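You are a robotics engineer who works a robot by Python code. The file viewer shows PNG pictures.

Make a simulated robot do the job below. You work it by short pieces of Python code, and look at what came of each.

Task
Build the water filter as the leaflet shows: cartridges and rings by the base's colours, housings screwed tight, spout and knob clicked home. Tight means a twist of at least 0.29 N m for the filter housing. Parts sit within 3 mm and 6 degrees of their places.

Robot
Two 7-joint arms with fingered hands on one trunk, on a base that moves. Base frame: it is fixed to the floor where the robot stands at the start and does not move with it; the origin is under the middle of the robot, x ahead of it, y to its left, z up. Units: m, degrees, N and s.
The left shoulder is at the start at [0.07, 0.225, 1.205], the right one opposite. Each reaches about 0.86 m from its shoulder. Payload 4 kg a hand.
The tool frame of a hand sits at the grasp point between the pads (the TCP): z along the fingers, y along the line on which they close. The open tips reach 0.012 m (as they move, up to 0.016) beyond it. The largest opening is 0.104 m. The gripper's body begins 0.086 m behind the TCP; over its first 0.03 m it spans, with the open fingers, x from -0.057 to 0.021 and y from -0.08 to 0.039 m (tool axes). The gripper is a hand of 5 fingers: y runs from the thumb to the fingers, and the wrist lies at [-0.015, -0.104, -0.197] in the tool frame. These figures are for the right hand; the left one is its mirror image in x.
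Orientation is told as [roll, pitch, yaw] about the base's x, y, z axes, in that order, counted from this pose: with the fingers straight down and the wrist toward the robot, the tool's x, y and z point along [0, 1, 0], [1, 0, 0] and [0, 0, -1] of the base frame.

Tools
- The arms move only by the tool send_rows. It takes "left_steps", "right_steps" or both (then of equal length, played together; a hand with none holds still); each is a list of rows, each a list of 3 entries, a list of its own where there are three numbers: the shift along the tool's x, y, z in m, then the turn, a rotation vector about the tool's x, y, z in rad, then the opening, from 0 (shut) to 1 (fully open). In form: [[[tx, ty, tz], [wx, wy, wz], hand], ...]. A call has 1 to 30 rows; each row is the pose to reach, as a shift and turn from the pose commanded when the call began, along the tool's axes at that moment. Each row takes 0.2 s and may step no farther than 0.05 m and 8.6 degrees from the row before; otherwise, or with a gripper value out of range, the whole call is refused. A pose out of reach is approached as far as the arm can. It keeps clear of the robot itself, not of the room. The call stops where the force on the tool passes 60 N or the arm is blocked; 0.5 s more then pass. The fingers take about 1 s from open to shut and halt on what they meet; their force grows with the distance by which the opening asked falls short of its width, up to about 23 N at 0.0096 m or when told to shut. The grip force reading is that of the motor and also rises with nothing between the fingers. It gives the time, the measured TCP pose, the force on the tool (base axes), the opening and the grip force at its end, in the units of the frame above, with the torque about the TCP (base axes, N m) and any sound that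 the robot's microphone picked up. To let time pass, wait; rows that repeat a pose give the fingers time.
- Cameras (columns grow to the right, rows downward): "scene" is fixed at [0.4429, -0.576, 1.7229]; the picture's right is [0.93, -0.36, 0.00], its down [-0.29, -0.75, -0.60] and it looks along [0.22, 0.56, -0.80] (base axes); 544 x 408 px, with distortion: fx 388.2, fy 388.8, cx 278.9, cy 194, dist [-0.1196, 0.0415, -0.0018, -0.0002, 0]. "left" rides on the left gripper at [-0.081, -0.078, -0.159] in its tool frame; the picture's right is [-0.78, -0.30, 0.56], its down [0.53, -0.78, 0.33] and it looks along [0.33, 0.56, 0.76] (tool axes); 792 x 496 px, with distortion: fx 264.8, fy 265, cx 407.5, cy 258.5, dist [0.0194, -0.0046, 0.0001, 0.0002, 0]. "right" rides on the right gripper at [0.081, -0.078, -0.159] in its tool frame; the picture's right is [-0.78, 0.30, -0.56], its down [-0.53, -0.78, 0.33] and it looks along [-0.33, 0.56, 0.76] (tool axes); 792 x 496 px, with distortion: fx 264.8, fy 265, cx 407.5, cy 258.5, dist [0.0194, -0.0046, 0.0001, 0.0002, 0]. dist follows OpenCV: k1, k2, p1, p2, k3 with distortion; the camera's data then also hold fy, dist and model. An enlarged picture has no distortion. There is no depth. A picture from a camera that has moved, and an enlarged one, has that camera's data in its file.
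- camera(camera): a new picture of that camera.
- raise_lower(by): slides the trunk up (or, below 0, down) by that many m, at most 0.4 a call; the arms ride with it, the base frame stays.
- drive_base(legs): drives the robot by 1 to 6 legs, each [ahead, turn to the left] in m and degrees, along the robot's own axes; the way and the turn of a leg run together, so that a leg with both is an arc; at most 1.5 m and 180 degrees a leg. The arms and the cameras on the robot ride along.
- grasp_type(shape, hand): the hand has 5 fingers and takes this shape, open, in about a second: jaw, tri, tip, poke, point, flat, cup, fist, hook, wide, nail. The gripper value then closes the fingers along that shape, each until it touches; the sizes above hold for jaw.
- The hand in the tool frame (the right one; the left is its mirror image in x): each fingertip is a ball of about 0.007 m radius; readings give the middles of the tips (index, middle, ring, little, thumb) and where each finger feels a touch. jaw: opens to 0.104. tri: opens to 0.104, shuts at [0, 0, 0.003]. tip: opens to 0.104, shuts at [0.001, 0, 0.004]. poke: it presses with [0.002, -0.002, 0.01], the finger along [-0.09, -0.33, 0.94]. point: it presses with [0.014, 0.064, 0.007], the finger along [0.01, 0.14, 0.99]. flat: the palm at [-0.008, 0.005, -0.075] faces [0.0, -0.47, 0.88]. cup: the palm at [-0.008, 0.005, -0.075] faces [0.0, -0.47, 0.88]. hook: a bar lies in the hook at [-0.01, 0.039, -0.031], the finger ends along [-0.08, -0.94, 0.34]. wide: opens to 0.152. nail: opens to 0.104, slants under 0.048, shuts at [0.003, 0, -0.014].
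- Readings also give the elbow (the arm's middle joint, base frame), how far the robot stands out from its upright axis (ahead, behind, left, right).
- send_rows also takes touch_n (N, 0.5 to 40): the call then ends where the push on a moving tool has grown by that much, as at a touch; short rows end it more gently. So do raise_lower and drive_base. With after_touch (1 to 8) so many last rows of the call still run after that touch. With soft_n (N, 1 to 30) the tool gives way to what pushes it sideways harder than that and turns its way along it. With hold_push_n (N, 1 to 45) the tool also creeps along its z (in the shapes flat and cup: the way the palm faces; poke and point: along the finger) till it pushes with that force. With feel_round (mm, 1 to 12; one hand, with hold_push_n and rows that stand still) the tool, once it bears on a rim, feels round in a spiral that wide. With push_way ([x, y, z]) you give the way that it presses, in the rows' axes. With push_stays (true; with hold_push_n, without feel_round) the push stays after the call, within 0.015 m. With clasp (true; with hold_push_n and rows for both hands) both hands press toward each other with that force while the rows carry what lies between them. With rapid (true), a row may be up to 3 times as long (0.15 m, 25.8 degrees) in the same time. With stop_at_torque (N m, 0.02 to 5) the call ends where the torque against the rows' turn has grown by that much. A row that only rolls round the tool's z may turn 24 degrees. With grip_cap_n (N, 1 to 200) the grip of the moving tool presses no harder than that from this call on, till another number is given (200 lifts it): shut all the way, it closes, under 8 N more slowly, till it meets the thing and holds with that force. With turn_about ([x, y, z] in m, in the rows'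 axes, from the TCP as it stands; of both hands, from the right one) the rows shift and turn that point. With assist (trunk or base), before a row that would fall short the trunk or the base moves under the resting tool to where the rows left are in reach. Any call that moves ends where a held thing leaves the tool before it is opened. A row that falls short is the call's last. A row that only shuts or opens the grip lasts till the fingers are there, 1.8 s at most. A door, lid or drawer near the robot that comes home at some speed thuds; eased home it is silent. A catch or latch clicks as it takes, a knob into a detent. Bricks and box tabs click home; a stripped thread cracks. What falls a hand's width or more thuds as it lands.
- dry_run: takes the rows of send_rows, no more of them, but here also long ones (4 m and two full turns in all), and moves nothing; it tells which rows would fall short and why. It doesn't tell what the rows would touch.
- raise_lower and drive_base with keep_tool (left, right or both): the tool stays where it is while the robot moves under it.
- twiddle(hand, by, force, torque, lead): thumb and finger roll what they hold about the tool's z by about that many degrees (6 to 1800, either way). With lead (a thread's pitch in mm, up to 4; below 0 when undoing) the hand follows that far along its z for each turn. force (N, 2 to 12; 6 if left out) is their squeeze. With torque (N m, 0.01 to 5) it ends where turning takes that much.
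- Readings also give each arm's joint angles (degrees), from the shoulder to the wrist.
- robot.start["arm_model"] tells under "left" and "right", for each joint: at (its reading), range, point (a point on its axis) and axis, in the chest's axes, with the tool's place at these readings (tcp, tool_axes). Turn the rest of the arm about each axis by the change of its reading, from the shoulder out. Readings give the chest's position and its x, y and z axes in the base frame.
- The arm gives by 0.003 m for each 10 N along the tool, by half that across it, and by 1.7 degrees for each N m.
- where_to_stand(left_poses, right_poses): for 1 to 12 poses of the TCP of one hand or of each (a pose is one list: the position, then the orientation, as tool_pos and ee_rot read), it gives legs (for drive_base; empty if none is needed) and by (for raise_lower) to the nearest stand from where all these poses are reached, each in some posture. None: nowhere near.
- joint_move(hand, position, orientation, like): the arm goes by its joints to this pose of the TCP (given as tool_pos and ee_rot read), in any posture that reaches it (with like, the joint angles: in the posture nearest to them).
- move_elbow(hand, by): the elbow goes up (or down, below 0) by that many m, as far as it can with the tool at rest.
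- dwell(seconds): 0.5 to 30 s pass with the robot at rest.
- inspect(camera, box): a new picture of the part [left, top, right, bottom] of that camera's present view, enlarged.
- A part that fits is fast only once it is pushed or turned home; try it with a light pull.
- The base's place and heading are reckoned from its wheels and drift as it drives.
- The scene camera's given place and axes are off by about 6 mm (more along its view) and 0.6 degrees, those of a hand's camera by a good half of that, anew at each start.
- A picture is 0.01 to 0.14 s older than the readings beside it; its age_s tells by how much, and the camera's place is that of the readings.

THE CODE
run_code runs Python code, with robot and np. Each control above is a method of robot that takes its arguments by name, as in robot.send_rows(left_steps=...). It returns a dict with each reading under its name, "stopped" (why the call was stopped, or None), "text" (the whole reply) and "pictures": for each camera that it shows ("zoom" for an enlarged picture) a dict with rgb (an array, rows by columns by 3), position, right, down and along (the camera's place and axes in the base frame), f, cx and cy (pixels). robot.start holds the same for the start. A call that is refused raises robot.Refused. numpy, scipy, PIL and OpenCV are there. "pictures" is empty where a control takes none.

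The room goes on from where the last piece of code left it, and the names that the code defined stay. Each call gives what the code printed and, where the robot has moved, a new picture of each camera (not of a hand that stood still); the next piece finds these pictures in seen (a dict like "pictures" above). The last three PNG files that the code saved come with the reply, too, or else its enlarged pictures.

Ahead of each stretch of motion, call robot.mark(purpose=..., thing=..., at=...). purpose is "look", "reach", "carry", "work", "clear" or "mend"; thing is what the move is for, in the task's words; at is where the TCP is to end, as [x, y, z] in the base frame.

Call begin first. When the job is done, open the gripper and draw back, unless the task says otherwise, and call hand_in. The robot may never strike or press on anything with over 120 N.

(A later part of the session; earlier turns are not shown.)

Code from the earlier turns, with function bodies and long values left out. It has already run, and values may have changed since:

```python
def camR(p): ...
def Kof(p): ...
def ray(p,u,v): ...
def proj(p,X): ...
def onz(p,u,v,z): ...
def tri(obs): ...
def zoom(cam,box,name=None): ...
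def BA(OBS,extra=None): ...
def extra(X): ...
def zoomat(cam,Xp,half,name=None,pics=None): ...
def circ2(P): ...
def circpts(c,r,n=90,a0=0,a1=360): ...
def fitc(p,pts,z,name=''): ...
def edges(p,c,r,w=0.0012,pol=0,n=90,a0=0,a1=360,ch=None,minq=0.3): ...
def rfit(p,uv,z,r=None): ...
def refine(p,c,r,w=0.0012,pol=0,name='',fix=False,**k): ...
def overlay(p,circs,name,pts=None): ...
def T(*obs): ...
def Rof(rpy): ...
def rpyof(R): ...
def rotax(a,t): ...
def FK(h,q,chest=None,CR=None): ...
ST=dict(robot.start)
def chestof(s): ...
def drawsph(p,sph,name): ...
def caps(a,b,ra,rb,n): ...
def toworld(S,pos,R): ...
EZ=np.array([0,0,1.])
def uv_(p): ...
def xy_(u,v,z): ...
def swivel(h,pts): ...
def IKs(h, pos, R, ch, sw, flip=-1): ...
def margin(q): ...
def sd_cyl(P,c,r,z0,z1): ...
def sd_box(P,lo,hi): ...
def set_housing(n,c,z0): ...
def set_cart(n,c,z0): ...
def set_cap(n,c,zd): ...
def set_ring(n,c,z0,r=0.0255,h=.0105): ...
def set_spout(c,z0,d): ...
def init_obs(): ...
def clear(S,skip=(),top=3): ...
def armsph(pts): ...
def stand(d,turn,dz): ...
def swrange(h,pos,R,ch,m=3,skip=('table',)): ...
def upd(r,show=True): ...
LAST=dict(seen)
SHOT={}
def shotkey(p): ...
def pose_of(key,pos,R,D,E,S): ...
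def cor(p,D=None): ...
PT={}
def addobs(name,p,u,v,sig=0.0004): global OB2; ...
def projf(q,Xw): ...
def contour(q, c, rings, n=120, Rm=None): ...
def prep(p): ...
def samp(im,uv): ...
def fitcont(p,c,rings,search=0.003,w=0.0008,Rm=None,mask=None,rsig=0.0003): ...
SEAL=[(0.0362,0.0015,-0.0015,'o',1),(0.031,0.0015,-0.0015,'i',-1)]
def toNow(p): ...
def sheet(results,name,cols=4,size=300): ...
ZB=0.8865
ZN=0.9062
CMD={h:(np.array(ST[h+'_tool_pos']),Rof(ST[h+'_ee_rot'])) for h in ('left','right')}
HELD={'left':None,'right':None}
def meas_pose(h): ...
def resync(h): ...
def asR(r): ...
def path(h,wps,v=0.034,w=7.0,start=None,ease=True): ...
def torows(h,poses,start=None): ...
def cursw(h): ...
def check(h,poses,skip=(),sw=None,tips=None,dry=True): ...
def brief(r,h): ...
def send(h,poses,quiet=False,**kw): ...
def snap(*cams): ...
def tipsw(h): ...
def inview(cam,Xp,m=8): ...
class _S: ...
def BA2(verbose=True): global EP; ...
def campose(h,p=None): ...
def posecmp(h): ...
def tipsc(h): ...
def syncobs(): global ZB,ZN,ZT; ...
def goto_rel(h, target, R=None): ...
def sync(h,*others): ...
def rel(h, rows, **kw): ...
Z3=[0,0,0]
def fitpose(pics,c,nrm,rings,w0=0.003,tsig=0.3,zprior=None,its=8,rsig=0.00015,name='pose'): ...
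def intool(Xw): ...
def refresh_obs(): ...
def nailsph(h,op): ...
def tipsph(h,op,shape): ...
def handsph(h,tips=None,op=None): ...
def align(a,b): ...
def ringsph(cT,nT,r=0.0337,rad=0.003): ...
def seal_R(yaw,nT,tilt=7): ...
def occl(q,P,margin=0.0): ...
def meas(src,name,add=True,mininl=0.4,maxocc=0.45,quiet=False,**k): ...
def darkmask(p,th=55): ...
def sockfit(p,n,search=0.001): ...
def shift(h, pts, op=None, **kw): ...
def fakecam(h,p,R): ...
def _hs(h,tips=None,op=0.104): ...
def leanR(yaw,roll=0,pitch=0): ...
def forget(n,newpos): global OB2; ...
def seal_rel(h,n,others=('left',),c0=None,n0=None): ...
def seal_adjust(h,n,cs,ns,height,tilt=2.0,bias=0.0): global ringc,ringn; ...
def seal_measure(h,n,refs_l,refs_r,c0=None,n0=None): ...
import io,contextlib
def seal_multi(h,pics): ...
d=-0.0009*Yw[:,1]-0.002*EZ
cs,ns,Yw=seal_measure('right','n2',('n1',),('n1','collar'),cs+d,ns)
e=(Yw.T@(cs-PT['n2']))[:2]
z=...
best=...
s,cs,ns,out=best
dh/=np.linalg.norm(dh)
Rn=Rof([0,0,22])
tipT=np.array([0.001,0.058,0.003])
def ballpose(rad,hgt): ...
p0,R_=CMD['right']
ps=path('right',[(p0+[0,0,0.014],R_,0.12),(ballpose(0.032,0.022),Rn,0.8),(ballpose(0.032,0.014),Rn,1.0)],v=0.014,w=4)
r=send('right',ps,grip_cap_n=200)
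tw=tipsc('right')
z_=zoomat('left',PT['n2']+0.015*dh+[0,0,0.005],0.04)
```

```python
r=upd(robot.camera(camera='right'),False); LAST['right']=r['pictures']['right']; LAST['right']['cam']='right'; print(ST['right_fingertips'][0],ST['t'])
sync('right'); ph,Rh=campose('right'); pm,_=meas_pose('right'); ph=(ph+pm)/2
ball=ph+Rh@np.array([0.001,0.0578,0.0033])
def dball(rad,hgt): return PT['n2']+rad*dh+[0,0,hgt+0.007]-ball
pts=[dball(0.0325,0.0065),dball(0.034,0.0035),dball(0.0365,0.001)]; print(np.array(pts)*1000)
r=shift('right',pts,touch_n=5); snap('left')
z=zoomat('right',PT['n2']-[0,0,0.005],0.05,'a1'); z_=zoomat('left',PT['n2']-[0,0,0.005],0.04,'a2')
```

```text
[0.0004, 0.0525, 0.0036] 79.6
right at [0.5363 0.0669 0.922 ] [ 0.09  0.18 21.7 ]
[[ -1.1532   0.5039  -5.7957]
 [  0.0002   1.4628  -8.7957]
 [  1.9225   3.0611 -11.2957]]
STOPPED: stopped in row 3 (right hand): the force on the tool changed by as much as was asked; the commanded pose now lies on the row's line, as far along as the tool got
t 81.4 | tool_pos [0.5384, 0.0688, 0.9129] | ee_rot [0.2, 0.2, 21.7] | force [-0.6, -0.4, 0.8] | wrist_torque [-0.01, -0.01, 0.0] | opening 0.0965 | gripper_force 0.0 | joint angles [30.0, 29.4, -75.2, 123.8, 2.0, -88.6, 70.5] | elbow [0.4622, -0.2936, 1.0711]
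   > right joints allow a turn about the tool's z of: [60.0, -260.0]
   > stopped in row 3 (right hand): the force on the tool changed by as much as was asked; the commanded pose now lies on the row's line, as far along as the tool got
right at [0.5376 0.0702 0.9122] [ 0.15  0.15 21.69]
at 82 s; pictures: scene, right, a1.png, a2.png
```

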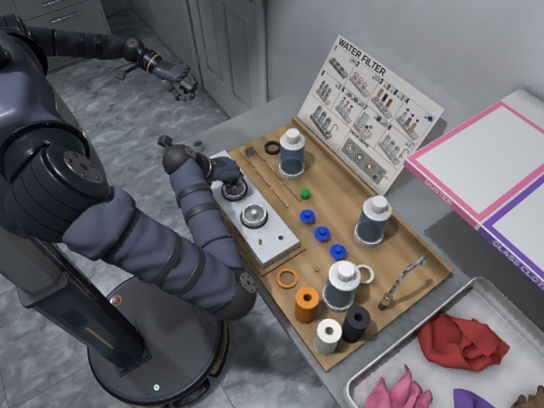

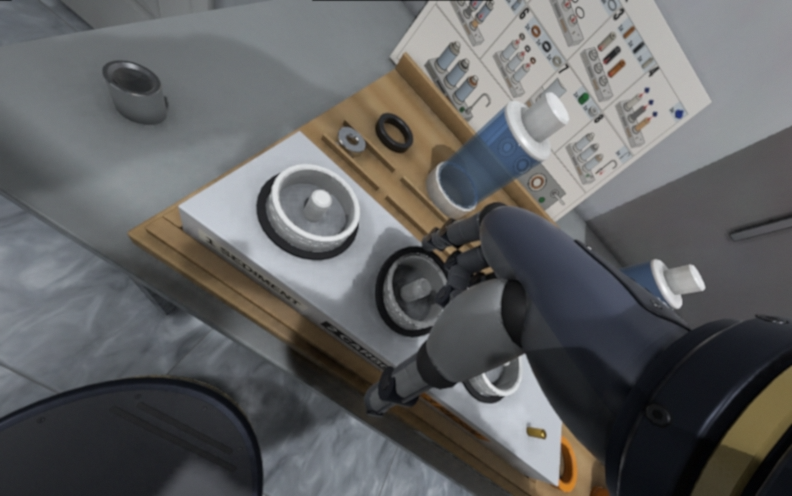

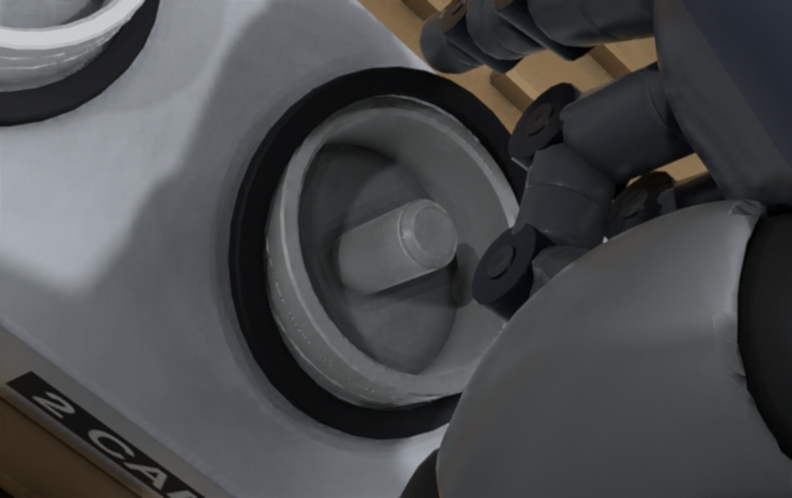

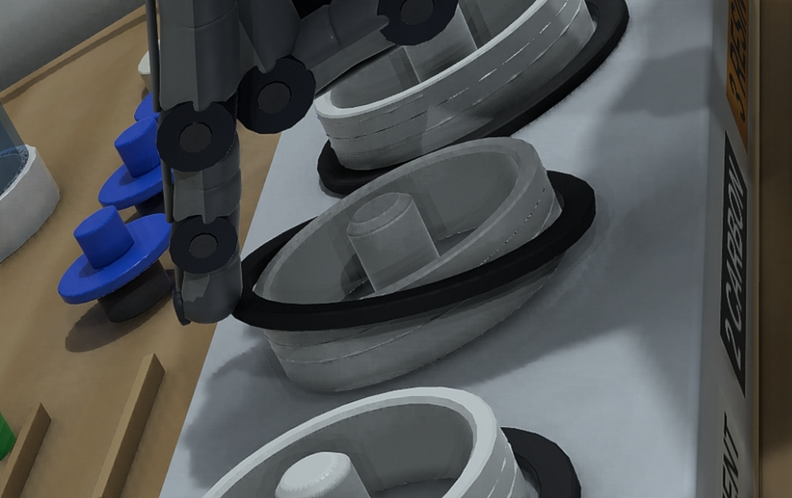

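```python
meas('left','n1',search=0.002); meas('right','n1',search=0.002); meas('right','collar',search=0.002); BA2(False)
cs_,ns_,out=fitpose([z,z_],cs,ns,SEAL,w0=0.003); print(Yw.T@(cs_-PT['n2'])*1000,Yw.T@ns_)
print(ST['right_fingertips'][0])
tw=tipsc('right'); print('ball rel',(tw[0]-PT['n2'])@dh,(tw[0]-PT['n2'])@np.cross(EZ,dh),tw[0][2]-ZN)
k1=zoomat('right',PT['n2']+0.03*dh,0.025); k2=zoomat('left',PT['n2']+0.03*dh,0.02)
drawsph(k1,np.c_[tw[:1],[0.007]],'a1');drawsph(k2,np.c_[tw[:1],[0.007]],'a2')
snap('scene'); zs=zoomat('scene',PT['n2'],0.04,'a3')
```

```text
n1 left d(mm) [ 0.2  -0.27] dr [-0.26 -0.25] inl 0.67 
n1 right d(mm) [1.05 0.39] dr [ 0.32 -0.02] inl 0.85 
collar right d(mm) [1.25 0.42] dr [0.57] inl 0.86 
pose c [0.5638 0.0682 0.8954] n [-0.2127 -0.1938  0.9577] tilt 16.7 inl [np.float64(0.62), np.float64(0.28)] dr [[-0.13, 0.09], [0.05, -0.03]]
[-0.389  -0.2754  4.6593] [-0.1245 -0.2594 -0.9577]
[0.0003, 0.0636, 0.0005]
ball rel 0.04126867172611491 -0.001349745639051734 0.011707822018705238
at 82 s; pictures: a1.png, a2.png, a3.png
```

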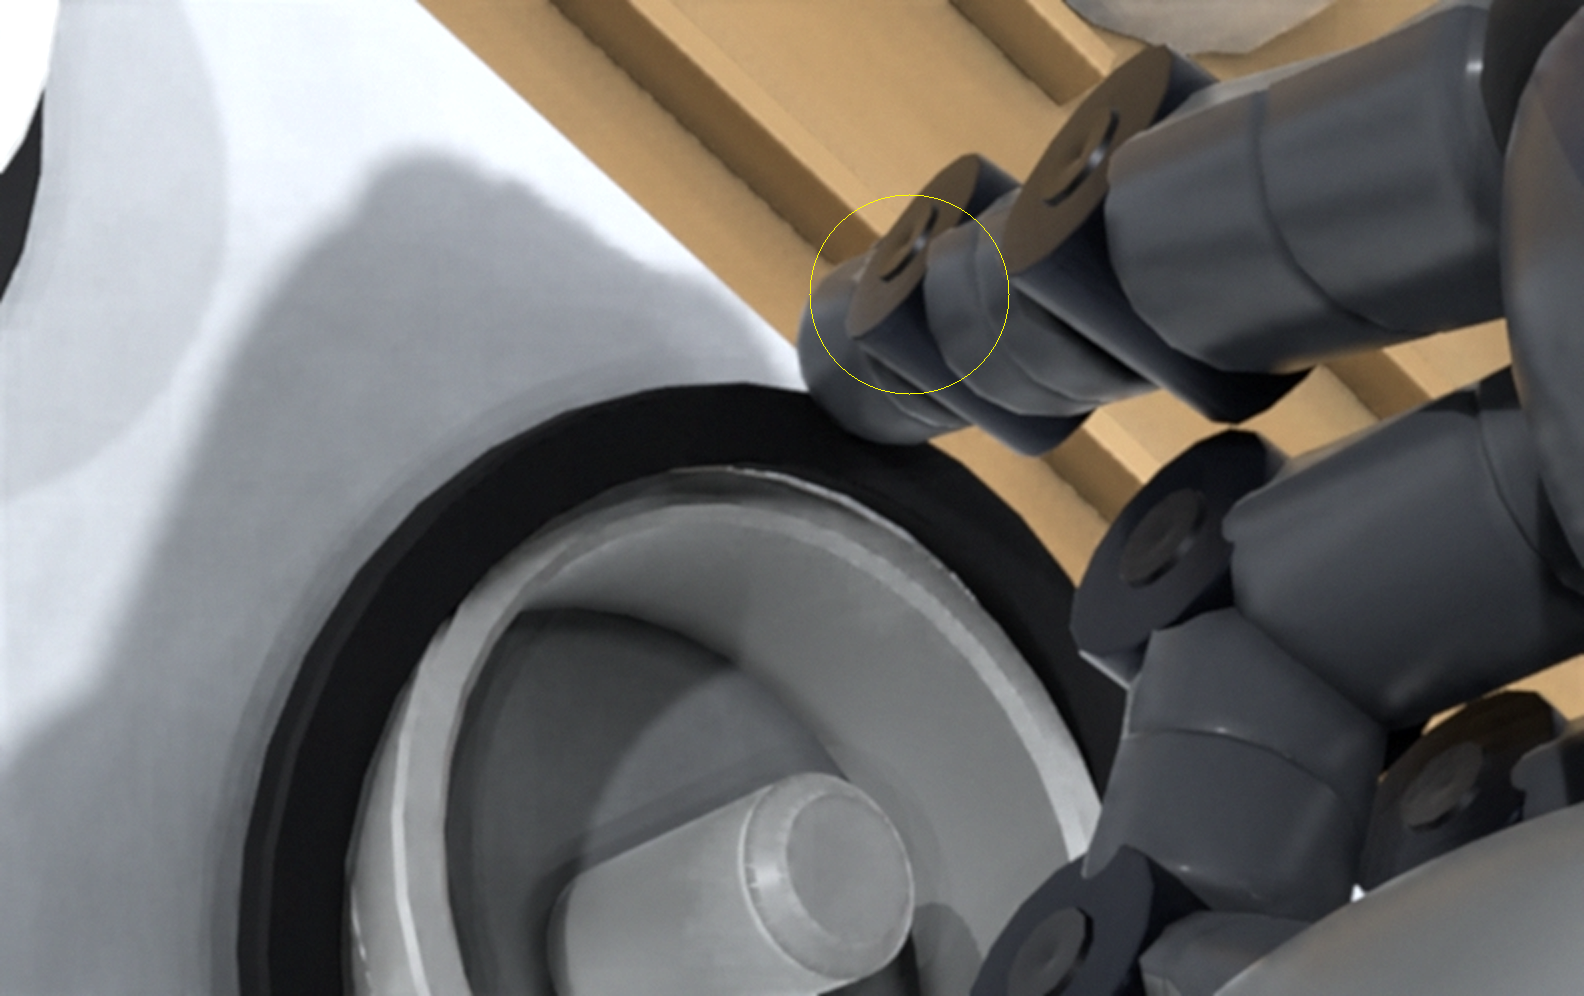

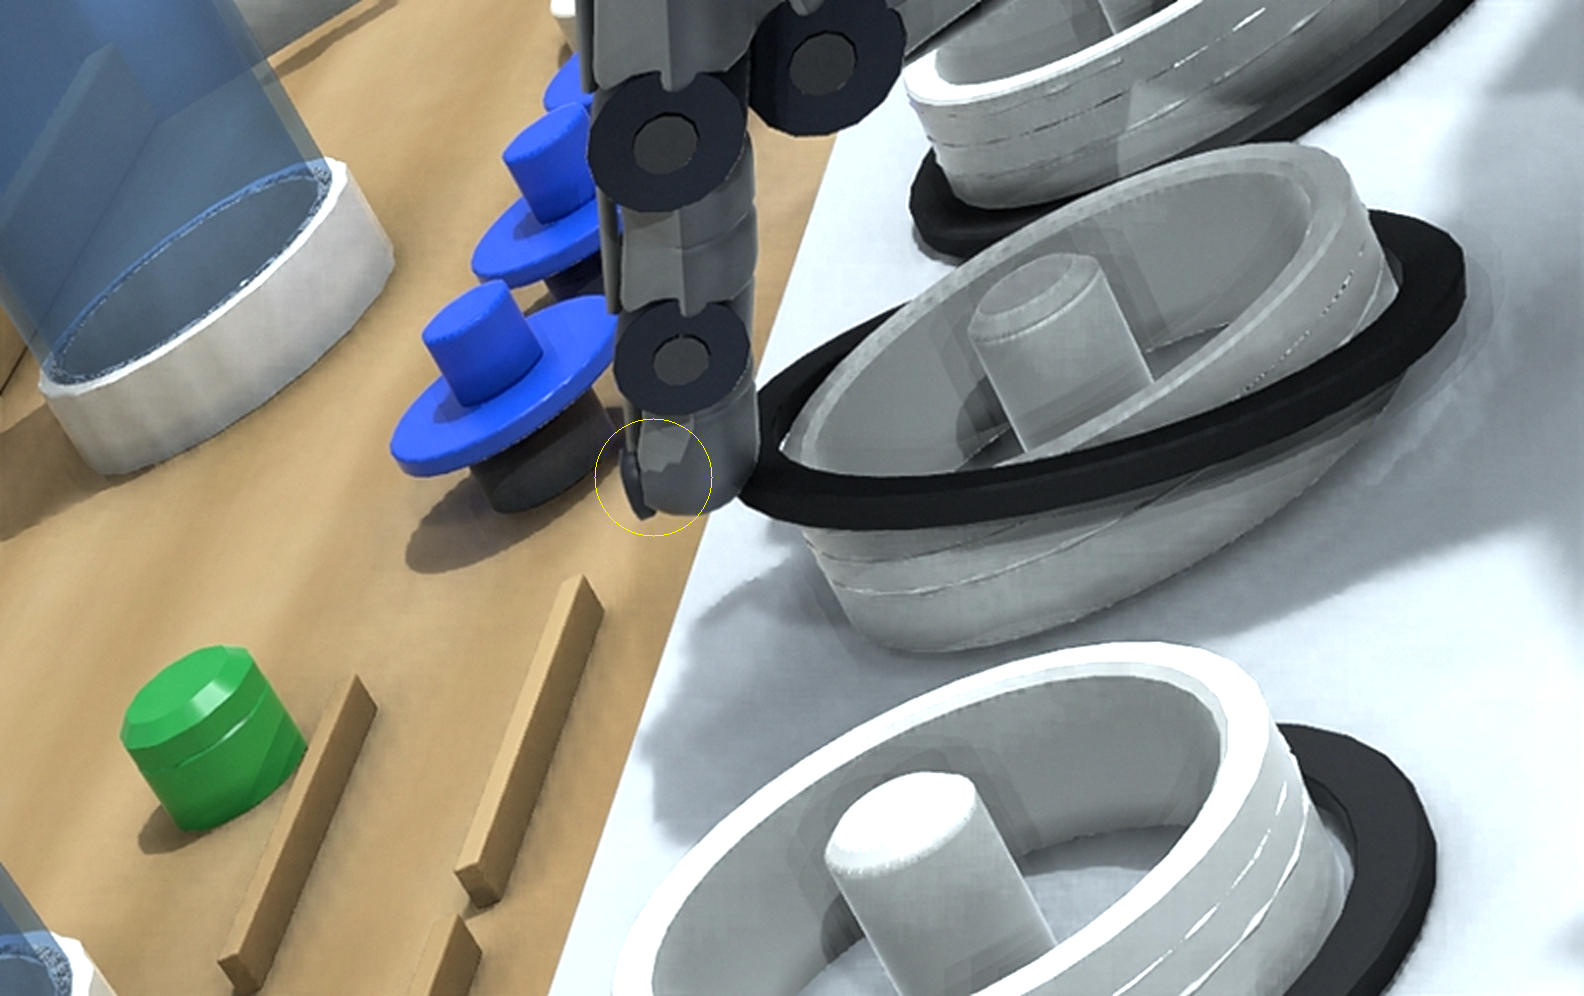

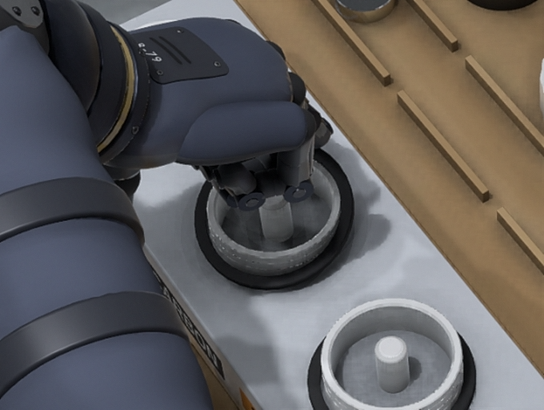

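```python
cs=(cs+cs_)/2; ns=(ns+ns_)/np.linalg.norm(ns+ns_)
Rg=align(EZ,ns)@Rof([0,0,-20]); print(rpyof(Rg))
pg=cs-Rg@np.array([0,0,0.003]); pre=pg-0.028*Rg[:,2]
p0,R_=CMD['right']
ps=path('right',[(p0+[0,0,0.014],Rof([0,-3,14])),(pre,Rg)],v=0.02,w=7)
check('right',ps)
print(robot.dry_run(right_steps=torows('right',[(pre,Rg,1),(pg,Rg,1),(pg,Rof([0,0,-20]),1)]))['text'])
```

```text
[ 14.7382  -8.0144 -21.0382]
9 rows; clearance: [('hand', 's2', 0.0078, 0, 25), ('hand', 'base', 0.0258, 0, 25), ('hand', 's1', 0.0501, 0, 25), ('hand', 's3', 0.0517, 8, 25), ('hand', 'table', 0.0692, 3, 32), ('arm', 'orange', 0.1169, 3, 6)]
end q [  34.   23.  -85.  121.  -11. -109.  117.]
dry: every row is in reach
right fingertips at the last pose, as now bent (base frame): [[0.613, 0.04, 0.932], [0.541, 0.045, 0.968], [0.531, 0.03, 0.972], [0.524, 0.019, 0.974], [0.502, 0.082, 0.915]]
every row is in reach
right fingertips at the last pose, as now bent (base frame): [[0.62, 0.046, 0.897], [0.556, 0.059, 0.946], [0.548, 0.045, 0.955], [0.543, 0.035, 0.961], [0.507, 0.086, 0.897]]
at 82 s; pictures: scene
```

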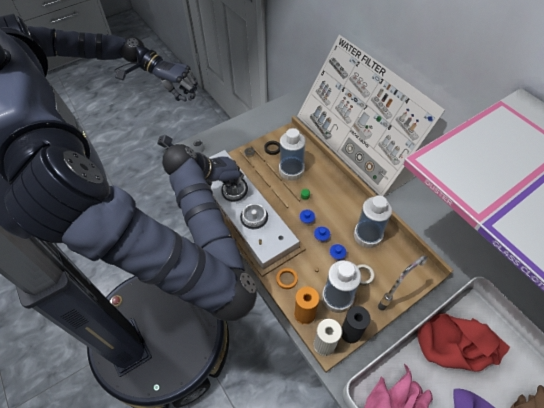

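```python
robot.mark(purpose='mend',thing='seal ring caught on the second socket',at=pg.tolist())
r=send('right',ps)
r=upd(robot.grasp_type(shape='tri',hand='right'),False); brief(r,'right'); print(r['right_fingertips'])
sync('right','left')
meas('left','n1',search=0.002); [meas('right',n) for n in ('n1','collar','n3')]; BA2(False)
z=zoomat('right',PT['n2'],0.06,'a1'); z_=zoomat('left',PT['n2'],0.045,'a2')
cs,ns,out=fitpose([z,z_],cs,ns,SEAL,w0=0.003); ph,Rh=campose('right'); print('ring in tool',Rh.T@(cs-ph),Rh.T@ns,'shot',SHOT[shotkey(z)])
```

```text
t 83.9 | tool_pos [0.5571, 0.0626, 0.9246] | ee_rot [14.8, -7.8, -20.7] | force [0.2, -0.2, 0.6] | wrist_torque [-0.02, 0.01, 0.01] | opening 0.1021 | gripper_force 0.0 | joint angles [18.6, 20.6, -70.2, 121.0, -23.2, -104.6, 101.4] | elbow [0.4086, -0.256, 1.0255]
   > right joints allow a turn about the tool's z of: [40.0, -140.0]
   cmd [0.5569 0.0621 0.9248] [ 14.74  -8.01 -21.04]
t 84.8 | tool_pos [0.557, 0.0625, 0.9246] | ee_rot [14.7, -7.7, -20.7] | force [0.0, 0.1, -0.5] | wrist_torque [0.02, -0.01, -0.02] | opening 0.102 | gripper_force 0.0 | joint angles [18.6, 20.6, -70.3, 121.0, -23.2, -104.5, 101.4] | elbow [0.4086, -0.256, 1.0255]
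[[0.0088, 0.0586, 0.0032], [-0.0095, 0.0551, 0.0039], [-0.0252, -0.0079, -0.0557], [-0.0353, -0.0089, -0.0618], [0.0001, -0.0602, 0.0021]]
right at [0.5549 0.0608 0.9258] [ 14.5   -7.81 -20.59]
n1 left d(mm) [-0.05  0.05] dr [-0.46 -0.2 ] inl 0.60 
n1 right d(mm) [-0.95 -0.61] dr [0.38 0.06] inl 0.86 
collar right d(mm) [-0.84 -0.67] dr [0.54] inl 0.82 
pose c [0.5634 0.0676 0.8944] n [-0.2173 -0.1852  0.9584] tilt 16.6 inl [np.float64(0.74), np.float64(0.48)] dr [[0.11, 0.24], [-0.06, -0.1]]
ring in tool [0.001  0.0013 0.0332] [ 0.0007 -0.0068 -1.    ] shot [ 0.0005  0.0004  0.0001  0.0001 -0.0001  0.0001]
at 85 s; pictures: scene, right, a1.png, a2.png
```

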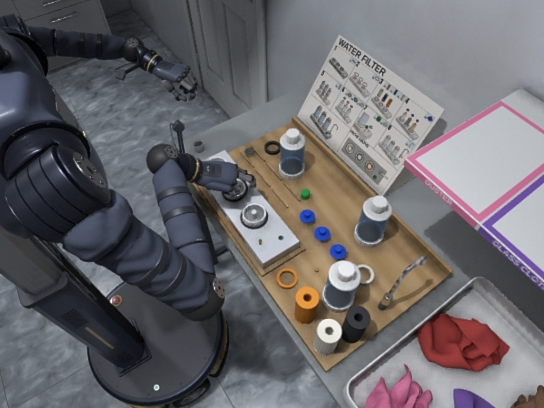

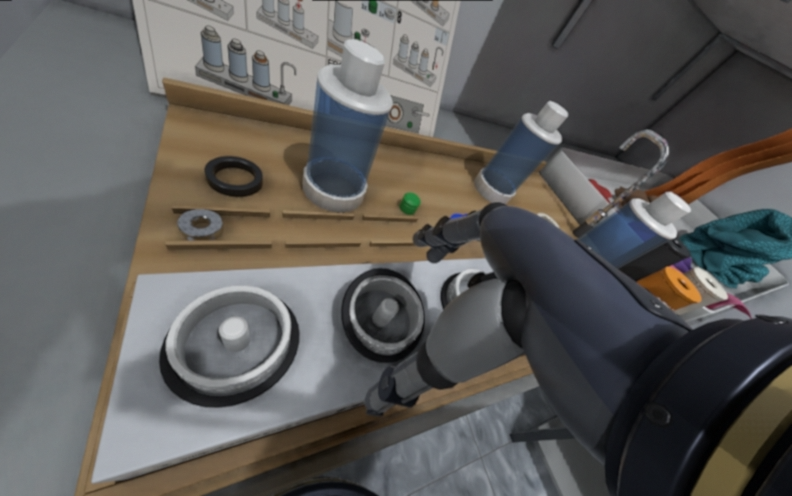

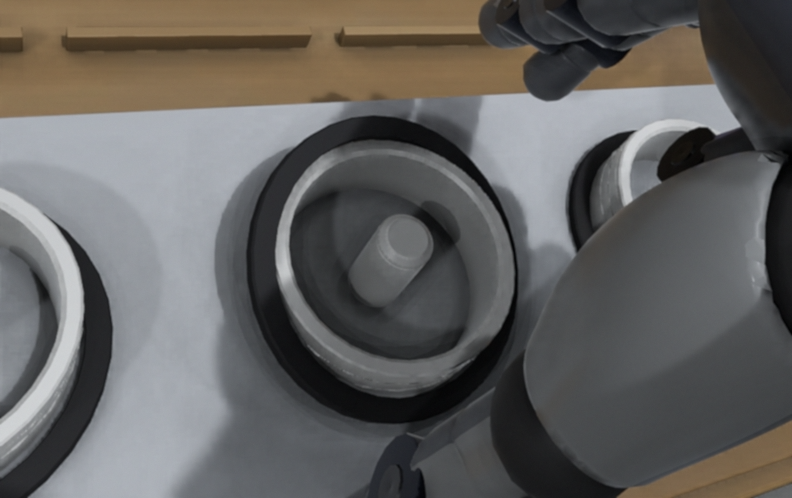

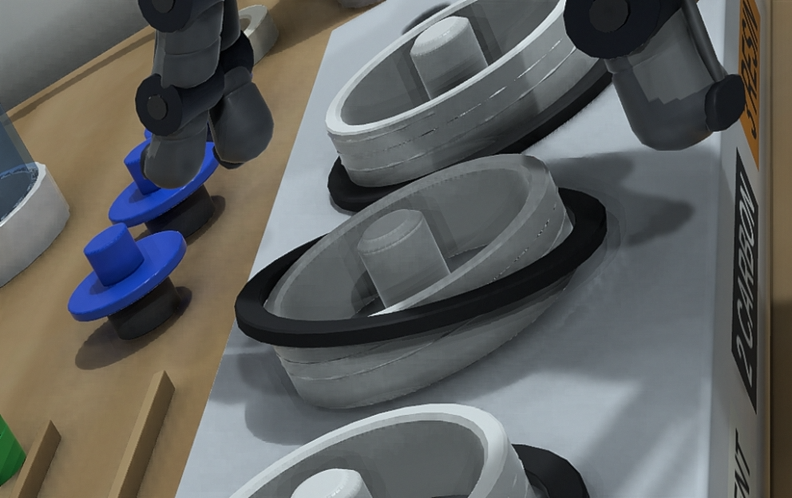

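```python
rows=[[[0.0005,0.001,0.010],Z3,0.86],[[0.0005,0.001,0.020],Z3,0.79],[[0.0005,0.001,0.026],Z3,0.79],[[0.0005,0.001,0.0285],Z3,0.79]]
r=rel('right',rows,touch_n=3); print(r['right_fingertips'])
if not r['stopped']:
    r=rel('right',[[Z3,Z3,0.6]],grip_cap_n=8); print(r['right_fingertips'])
snap('left'); z=zoomat('right',PT['n2'],0.06,'a1'); z_=zoomat('left',PT['n2'],0.045,'a2')
```

```text
t 86.5 | tool_pos [0.5645, 0.0668, 0.8986] | ee_rot [14.7, -7.7, -20.7] | force [-0.1, -1.2, 1.4] | wrist_torque [0.04, 0.01, -0.04] | opening 0.0807 | gripper_force 0.1 | joint angles [18.5, 20.3, -70.8, 115.7, -23.2, -100.1, 103.8] | elbow [0.4058, -0.2549, 1.0249]
   > right_touch: [-, -, -, -, [-0.0061, -0.0545, 0.0101]]
   > right joints allow a turn about the tool's z of: [50.0, -150.0]
right at [0.5652 0.0669 0.897 ] [ 14.7   -7.75 -20.74]
[[0.0084, 0.0476, 0.004], [-0.0084, 0.0475, 0.0039], [-0.0253, -0.0075, -0.0547], [-0.0357, -0.0085, -0.0622], [0.0003, -0.0497, 0.0027]]
t 87.8 | tool_pos [0.5639, 0.0681, 0.8988] | ee_rot [14.8, -7.7, -20.6] | force [-1.1, 1.3, 1.6] | wrist_torque [0.01, 0.02, -0.02] | opening 0.0566 | gripper_force 0.2 | joint angles [18.4, 20.3, -70.8, 115.9, -23.2, -100.2, 103.8] | elbow [0.406, -0.2556, 1.0264]
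   > left_mean force: [0.14, -0.05, 0.03]
   > right_mean force: [-0.7, 0.43, 0.27]
   > right_touch: [[0.0066, 0.0303, 0.0047], [-0.0072, 0.0296, 0.0033], -, -, [-0.0014, -0.0299, 0.0039]]
   > right joints allow a turn about the tool's z of: [50.0, -150.0]
right at [0.563  0.0677 0.8986] [ 14.57  -7.8  -20.54]
[[0.0089, 0.0349, 0.0042], [-0.0086, 0.036, 0.0031], [-0.0249, -0.0069, -0.0602], [-0.0353, -0.008, -0.0668], [-0.0002, -0.0359, 0.0032]]
at 88 s; pictures: scene, right, a1.png, a2.png
```

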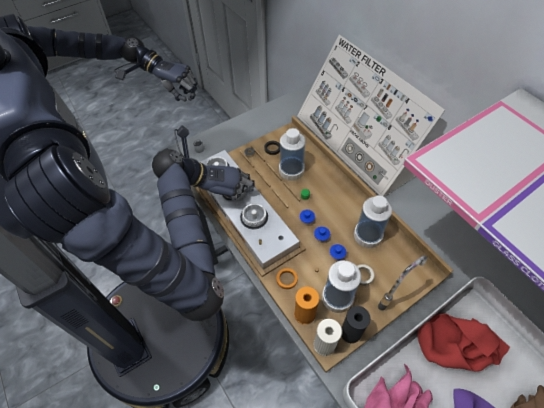

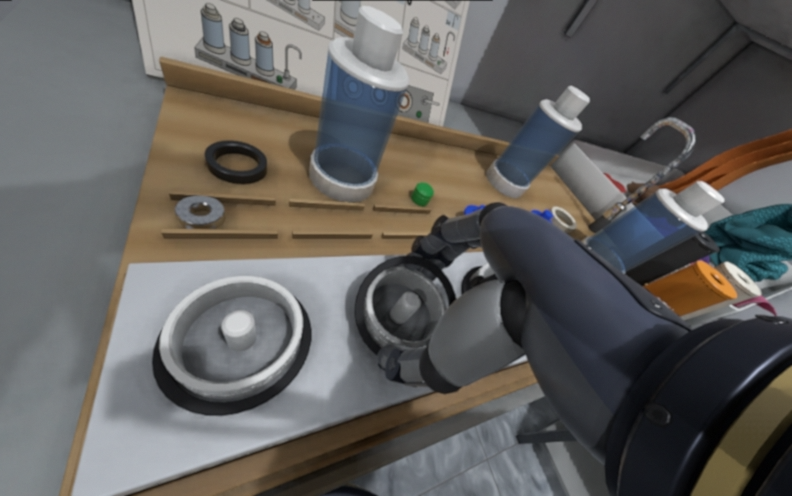

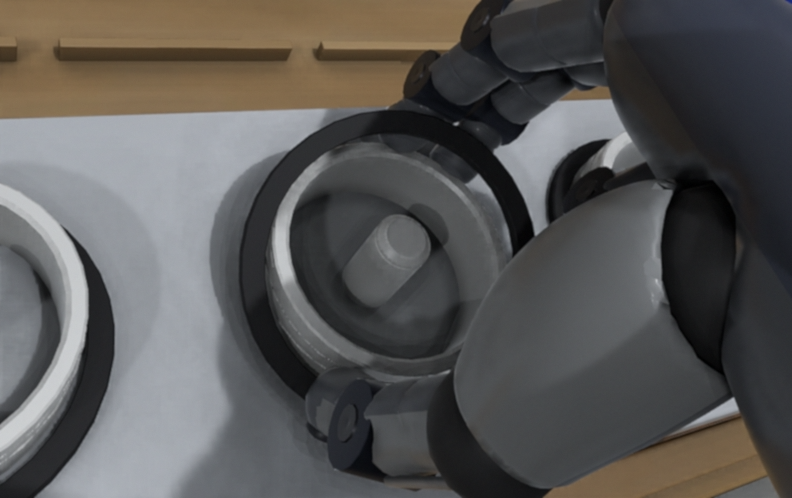

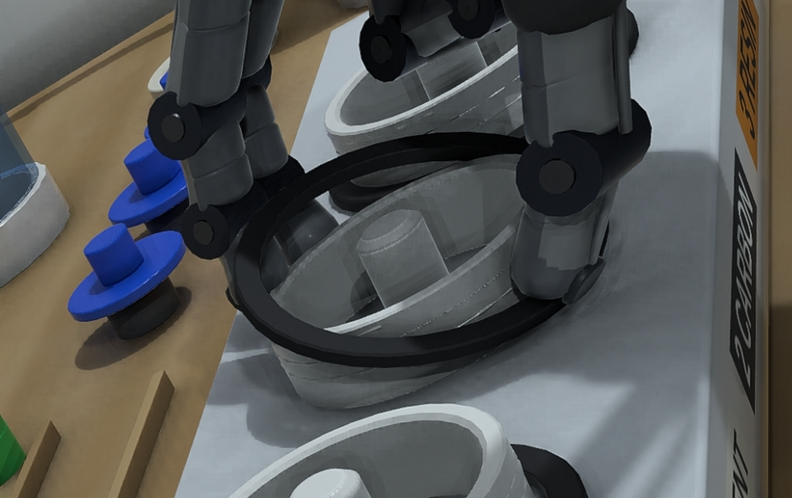

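```python
R_=CMD['right'][1]; up=lambda d:(R_.T@np.array([0,0,d])).tolist()
r=rel('right',[[up(0.001),Z3,0.66],[up(0.002),Z3,0.78],[up(0.003),Z3,0.9],[up(0.004),Z3,0.9]],grip_cap_n=200); print(r['right_fingertips'])
snap('left'); z=zoomat('right',PT['n2'],0.06,'a1'); z_=zoomat('left',PT['n2'],0.045,'a2')
```

```text
t 89.6 | tool_pos [0.5633, 0.0669, 0.9022] | ee_rot [14.7, -7.8, -20.6] | force [0.1, -0.5, 0.2] | wrist_torque [0.0, 0.01, 0.04] | opening 0.0915 | gripper_force 0.1 | joint angles [18.5, 20.4, -70.7, 116.4, -23.1, -100.6, 103.5] | elbow [0.406, -0.2556, 1.0264]
   > right joints allow a turn about the tool's z of: [50.0, -150.0]
right at [0.5637 0.0661 0.9013] [ 14.65  -7.8  -20.62]
[[0.0079, 0.0544, 0.0042], [-0.0092, 0.0531, 0.0029], [-0.0253, -0.0066, -0.0554], [-0.0361, -0.0078, -0.0623], [-0.0002, -0.0551, 0.0037]]
at 90 s; pictures: scene, right, a1.png, a2.png
```

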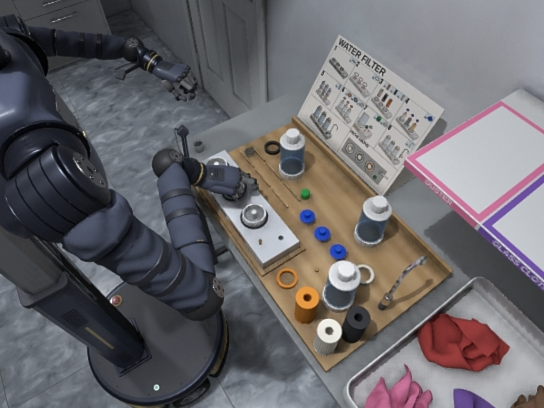

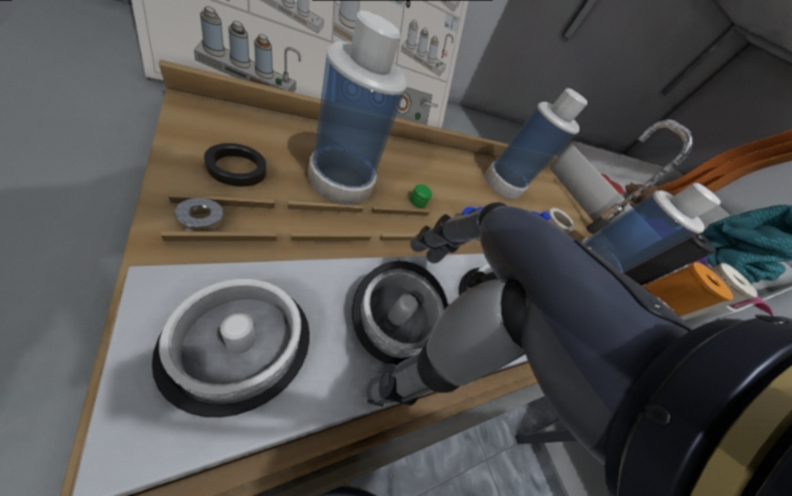

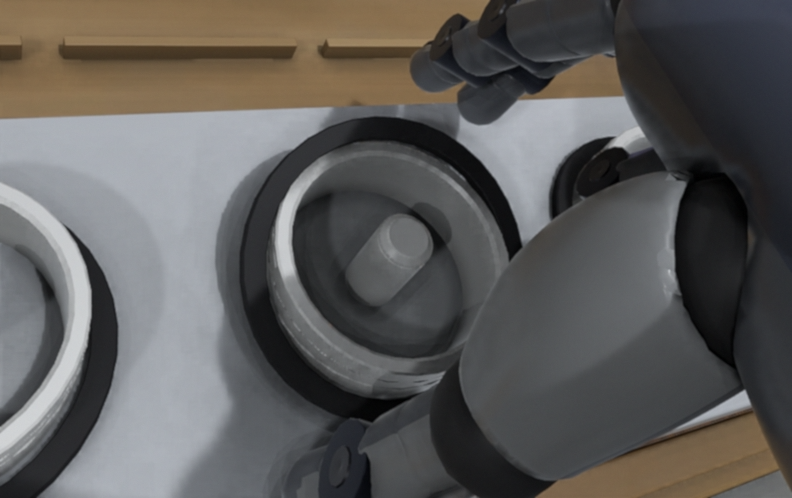

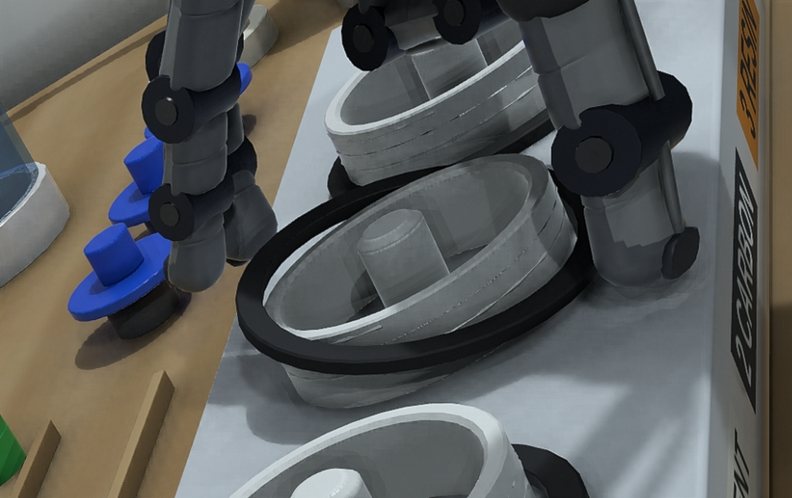

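```python
meas('left','n1',search=0.002); [meas('right',n) for n in ('n1','collar')]; BA2(False)
def hang_fit(pics):
    best=None
    for az in (-40,-10,20,50):
        for tl in (15,21):
            n=np.r_[-np.sin(np.radians(tl))*np.array([np.cos(np.radians(az)),np.sin(np.radians(az))]),np.cos(np.radians(tl))]
            with contextlib.redirect_stdout(io.StringIO()): c_,n_,out=fitpose(pics,PT['n2']-[0,0,0.005],n,SEAL,w0=0.004)
            s=sum(o[1]['inl'] for o in out)
            if best is None or s>best[0]: best=(s,c_,n_,out)
    s,cs,ns,out=best; dh=-ns.copy(); dh[2]=0; dh/=np.linalg.norm(dh); tl=np.arccos(ns[2])
    print('score',s,'centre',(cs-PT['n2'])*1000,'tilt',np.degrees(tl),'high az',np.degrees(np.arctan2(dh[1],dh[0])),'high band mid',(cs[2]-ZN+0.034*np.sin(tl))*1000,'low',(cs[2]-ZB-0.034*np.sin(tl))*1000)
    sheet(out,'a3',2,600); return cs,ns,dh
cs,ns,dh=hang_fit([z,z_])
```

```text
n1 left d(mm) [ 0.24 -0.23] dr [-0.39 -0.17] inl 0.64 
n1 right d(mm) [ 0.31 -0.77] dr [ 0.15 -0.15] inl 0.88 
collar right d(mm) [-0.12 -0.99] dr [0.47] inl 0.83 
score 1.3458333333333332 centre [-1.407  -0.0143 -5.0975] tilt 19.632560260808525 high az -0.4955773698287587 high band mid 6.502626363688199 low 3.461223716368315
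at 90 s; pictures: a3.png
```

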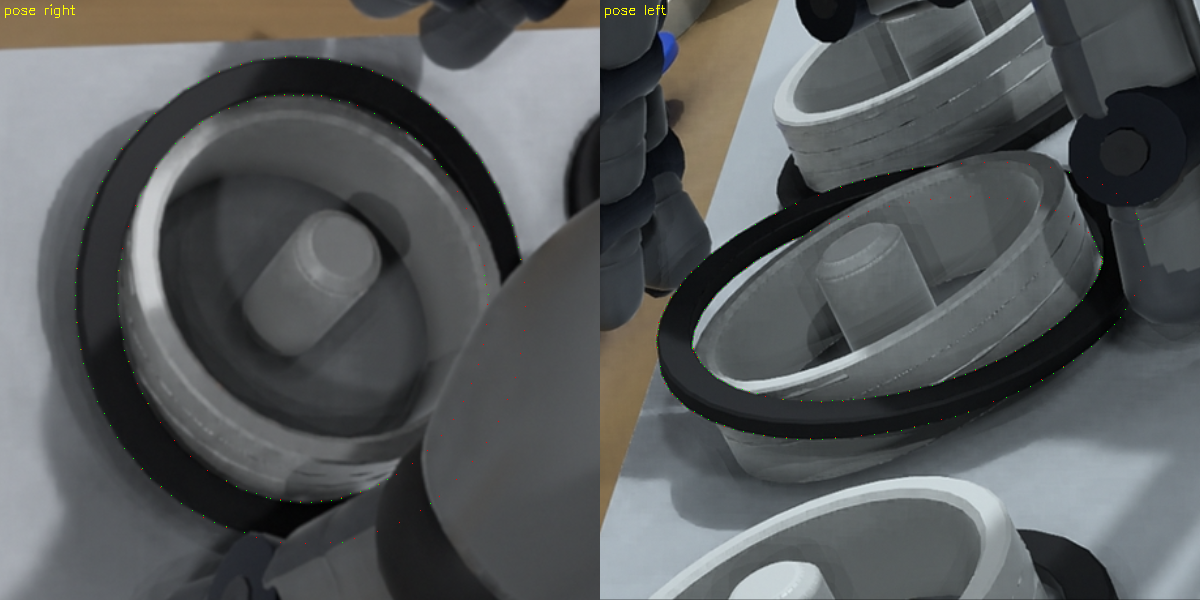

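```python
Rp=Rof([0,-3,0]); yb=-ns*0+np.cross(np.cross(ns,dh),ns); yb/=np.linalg.norm(yb)
bandm=cs+0.0341*yb; print((bandm-PT['n2'])*1000)
tgt=bandm-Rp@np.array([0.002,-0.0017,-0.0088])
p0,R_=CMD['right']; top=np.r_[tgt[:2],0.932]
ps=path('right',[(p0-0.016*R_[:,2],R_,0.9),(top,Rp,1.0)],v=0.02,w=7); check('right',ps,dry=False)
robot.mark(purpose='mend',thing='seal ring caught on the second socket',at=tgt.tolist())
r=send('right',ps)
r=upd(robot.grasp_type(shape='nail',hand='right'),False)
r=send('right',[(top,Rp,0.155)]); print(r['right_fingertips'])
sync('right'); [meas('right',n) for n in ('n1','collar')]; BA2(False)
s=SHOT[shotkey(LAST['right'])]; CMD['right']=(CMD['right'][0]+s[:3],CMD['right'][1])
r=send('right',path('right',[(tgt+[0,0,0.008],Rp),(tgt+[0,0,0.001],Rp)],v=0.014)); sync('right','left')
meas('left','n1',search=0.002); [meas('right',n) for n in ('n1','collar')]; BA2(False)
z=zoomat('right',bandm,0.04,'a1'); z_=zoomat('left',PT['n2']+[0.01,0,0.005],0.04,'a2')
ph,Rh=campose('right'); print('band in tool',Rh.T@(bandm-ph-SHOT[shotkey(z)][:3]))
```

```text
[30.7095 -0.2921  6.3597]
7 rows; clearance: [('hand', 'base', 0.0079, 0, 32), ('hand', 's2', 0.0172, 0, 25), ('hand', 's3', 0.0318, 0, 39), ('hand', 'h1', 0.0609, 6, 22), ('hand', 's1', 0.0637, 4, 32), ('arm', 'orange', 0.1413, 6, 6)]
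end q [  22.   18.  -59.  117.  -10. -100.   70.]
t 91.2 | tool_pos [0.5958, 0.0683, 0.9334] | ee_rot [0.4, -3.2, -0.1] | force [-0.5, 0.0, 0.0] | wrist_torque [0.0, 0.02, 0.01] | opening 0.0992 | gripper_force 0.0 | joint angles [30.0, 21.8, -67.6, 116.7, -3.7, -100.7, 79.1] | elbow [0.4594, -0.2521, 1.0568]
   > right joints allow a turn about the tool's z of: [20.0, -270.0]
   cmd [0.5965 0.0665 0.932 ] [ 0. -3. -0.]
t 94.1 | tool_pos [0.5976, 0.0677, 0.9345] | ee_rot [-0.1, -3.1, 0.0] | force [-0.8, 0.0, -0.9] | wrist_torque [-0.01, 0.0, 0.0] | opening 0.0156 | gripper_force 0.1 | joint angles [30.2, 21.6, -67.5, 116.6, -3.5, -101.2, 78.8] | elbow [0.4632, -0.2485, 1.0555]
   > left_mean force: [0.19, -0.12, -0.13]
   > right_mean force: [-0.22, -0.05, 0.02]
   > right joints allow a turn about the tool's z of: [20.0, -270.0]
   cmd [0.5965 0.0665 0.932 ] [ 0. -3.  0.]
[[0.0036, 0.0151, -0.0136], [-0.0095, -0.0044, -0.0473], [-0.0247, -0.0067, -0.0548], [-0.0373, -0.0086, -0.0604], [0.0015, -0.0166, -0.0141]]
right at [0.5965 0.0698 0.9334] [-0.17 -3.09 -0.01]
n1 right d(mm) [-0.06  1.72] dr [ 0.37 -0.03] inl 0.88 
collar right d(mm) [-0.07  1.68] dr [0.54] inl 0.71 
t 95.4 | tool_pos [0.5968, 0.0658, 0.8983] | ee_rot [0.3, -3.2, -0.2] | force [0.0, -0.6, 0.6] | wrist_torque [0.02, -0.01, -0.02] | opening 0.0156 | gripper_force 0.0 | joint angles [28.1, 22.8, -69.5, 112.9, -5.7, -95.5, 81.5] | elbow [0.4534, -0.2591, 1.0533]
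   > right joints allow a turn about the tool's z of: [50.0, -270.0]
   cmd [0.5965 0.0665 0.8986] [ 0. -3.  0.]
right at [0.5956 0.0659 0.8983] [ 0.19 -3.19 -0.06]
n1 left d(mm) [ 0.23 -0.37] dr [-0.22 -0.27] inl 0.63 
n1 right d(mm) [-0.18  0.3 ] dr [ 0.36 -0.04] inl 0.87 
collar right d(mm) [-0.33  0.19] dr [0.54] inl 0.80 
band in tool [ 0.0028 -0.001  -0.0079]
at 95 s; pictures: scene, right, a1.png, a2.png
```

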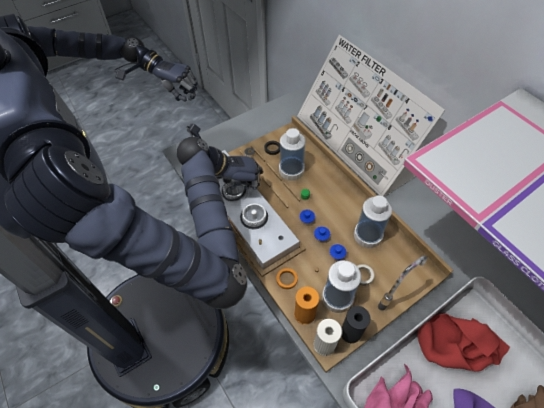

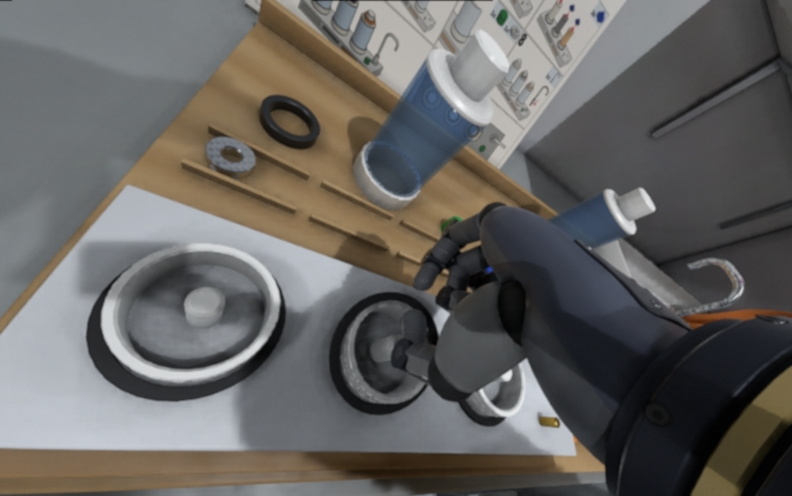

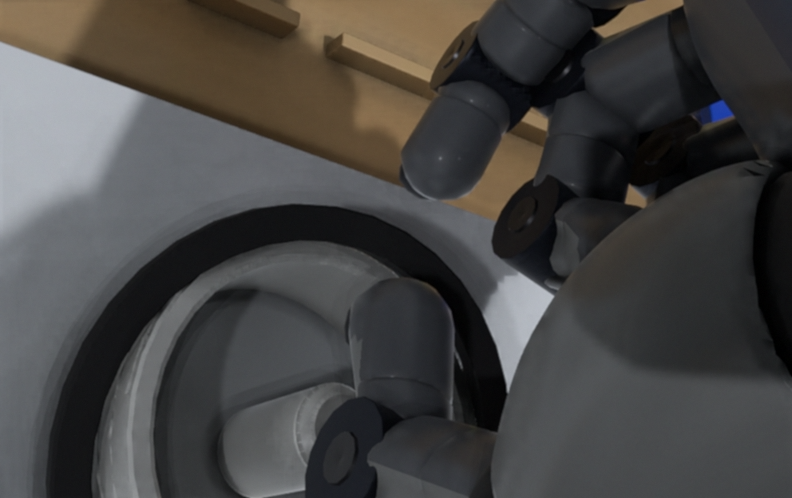

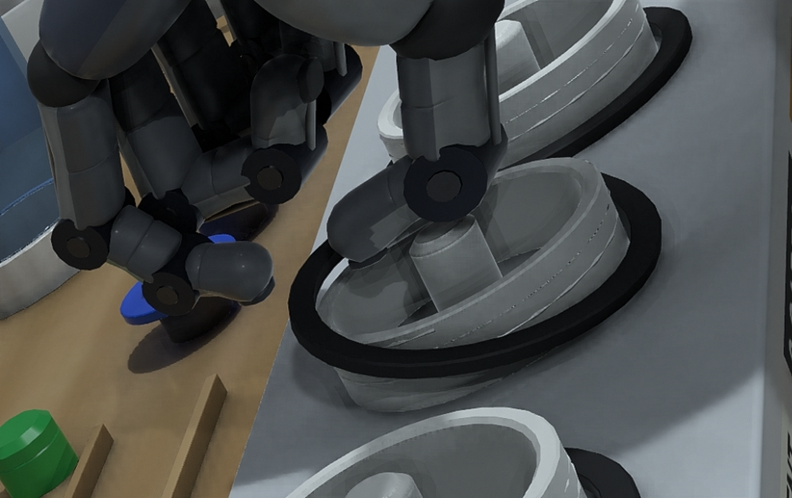

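```python
d=[0,0.0005,0.0012]
r=rel('right',[[d,Z3,0.155],[d,Z3,0.0]],grip_cap_n=5); print(r['right_fingertips'])
snap('left'); meas('left','n1',search=0.002); [meas('right',n) for n in ('n1','collar')]; BA2(False)
z=zoomat('right',PT['n2'],0.055,'a1'); z_=zoomat('left',PT['n2']+[0.01,0,0.005],0.04,'a2')
```

```text
t 97.1 | tool_pos [0.5983, 0.0645, 0.8974] | ee_rot [0.3, -3.2, -0.2] | force [1.4, -0.8, 0.7] | wrist_torque [-0.01, 0.01, 0.01] | opening 0.0 | gripper_force 5.2 | joint angles [28.0, 22.9, -69.4, 112.7, -5.6, -95.2, 81.5] | elbow [0.456, -0.2591, 1.0544]
   > right_touch: [[0.0002, -0.0006, -0.0082], -, -, -, [0.002, -0.0055, -0.0096]]
   > right joints allow a turn about the tool's z of: [50.0, -270.0]
right at [0.5978 0.0647 0.8968] [ 0.24 -3.2  -0.12]
[[0.004, 0.0047, -0.0131], [-0.0089, -0.0037, -0.0526], [-0.0254, -0.0068, -0.0595], [-0.036, -0.008, -0.0646], [0.0031, -0.0097, -0.0147]]
n1 left d(mm) [ 0.14 -0.31] dr [-0.23 -0.27] inl 0.65 
n1 right d(mm) [-0.    0.31] dr [ 0.27 -0.12] inl 0.86 
collar right d(mm) [-0.27  0.1 ] dr [0.49] inl 0.79
at 97 s; pictures: scene, right, a1.png, a2.png
```

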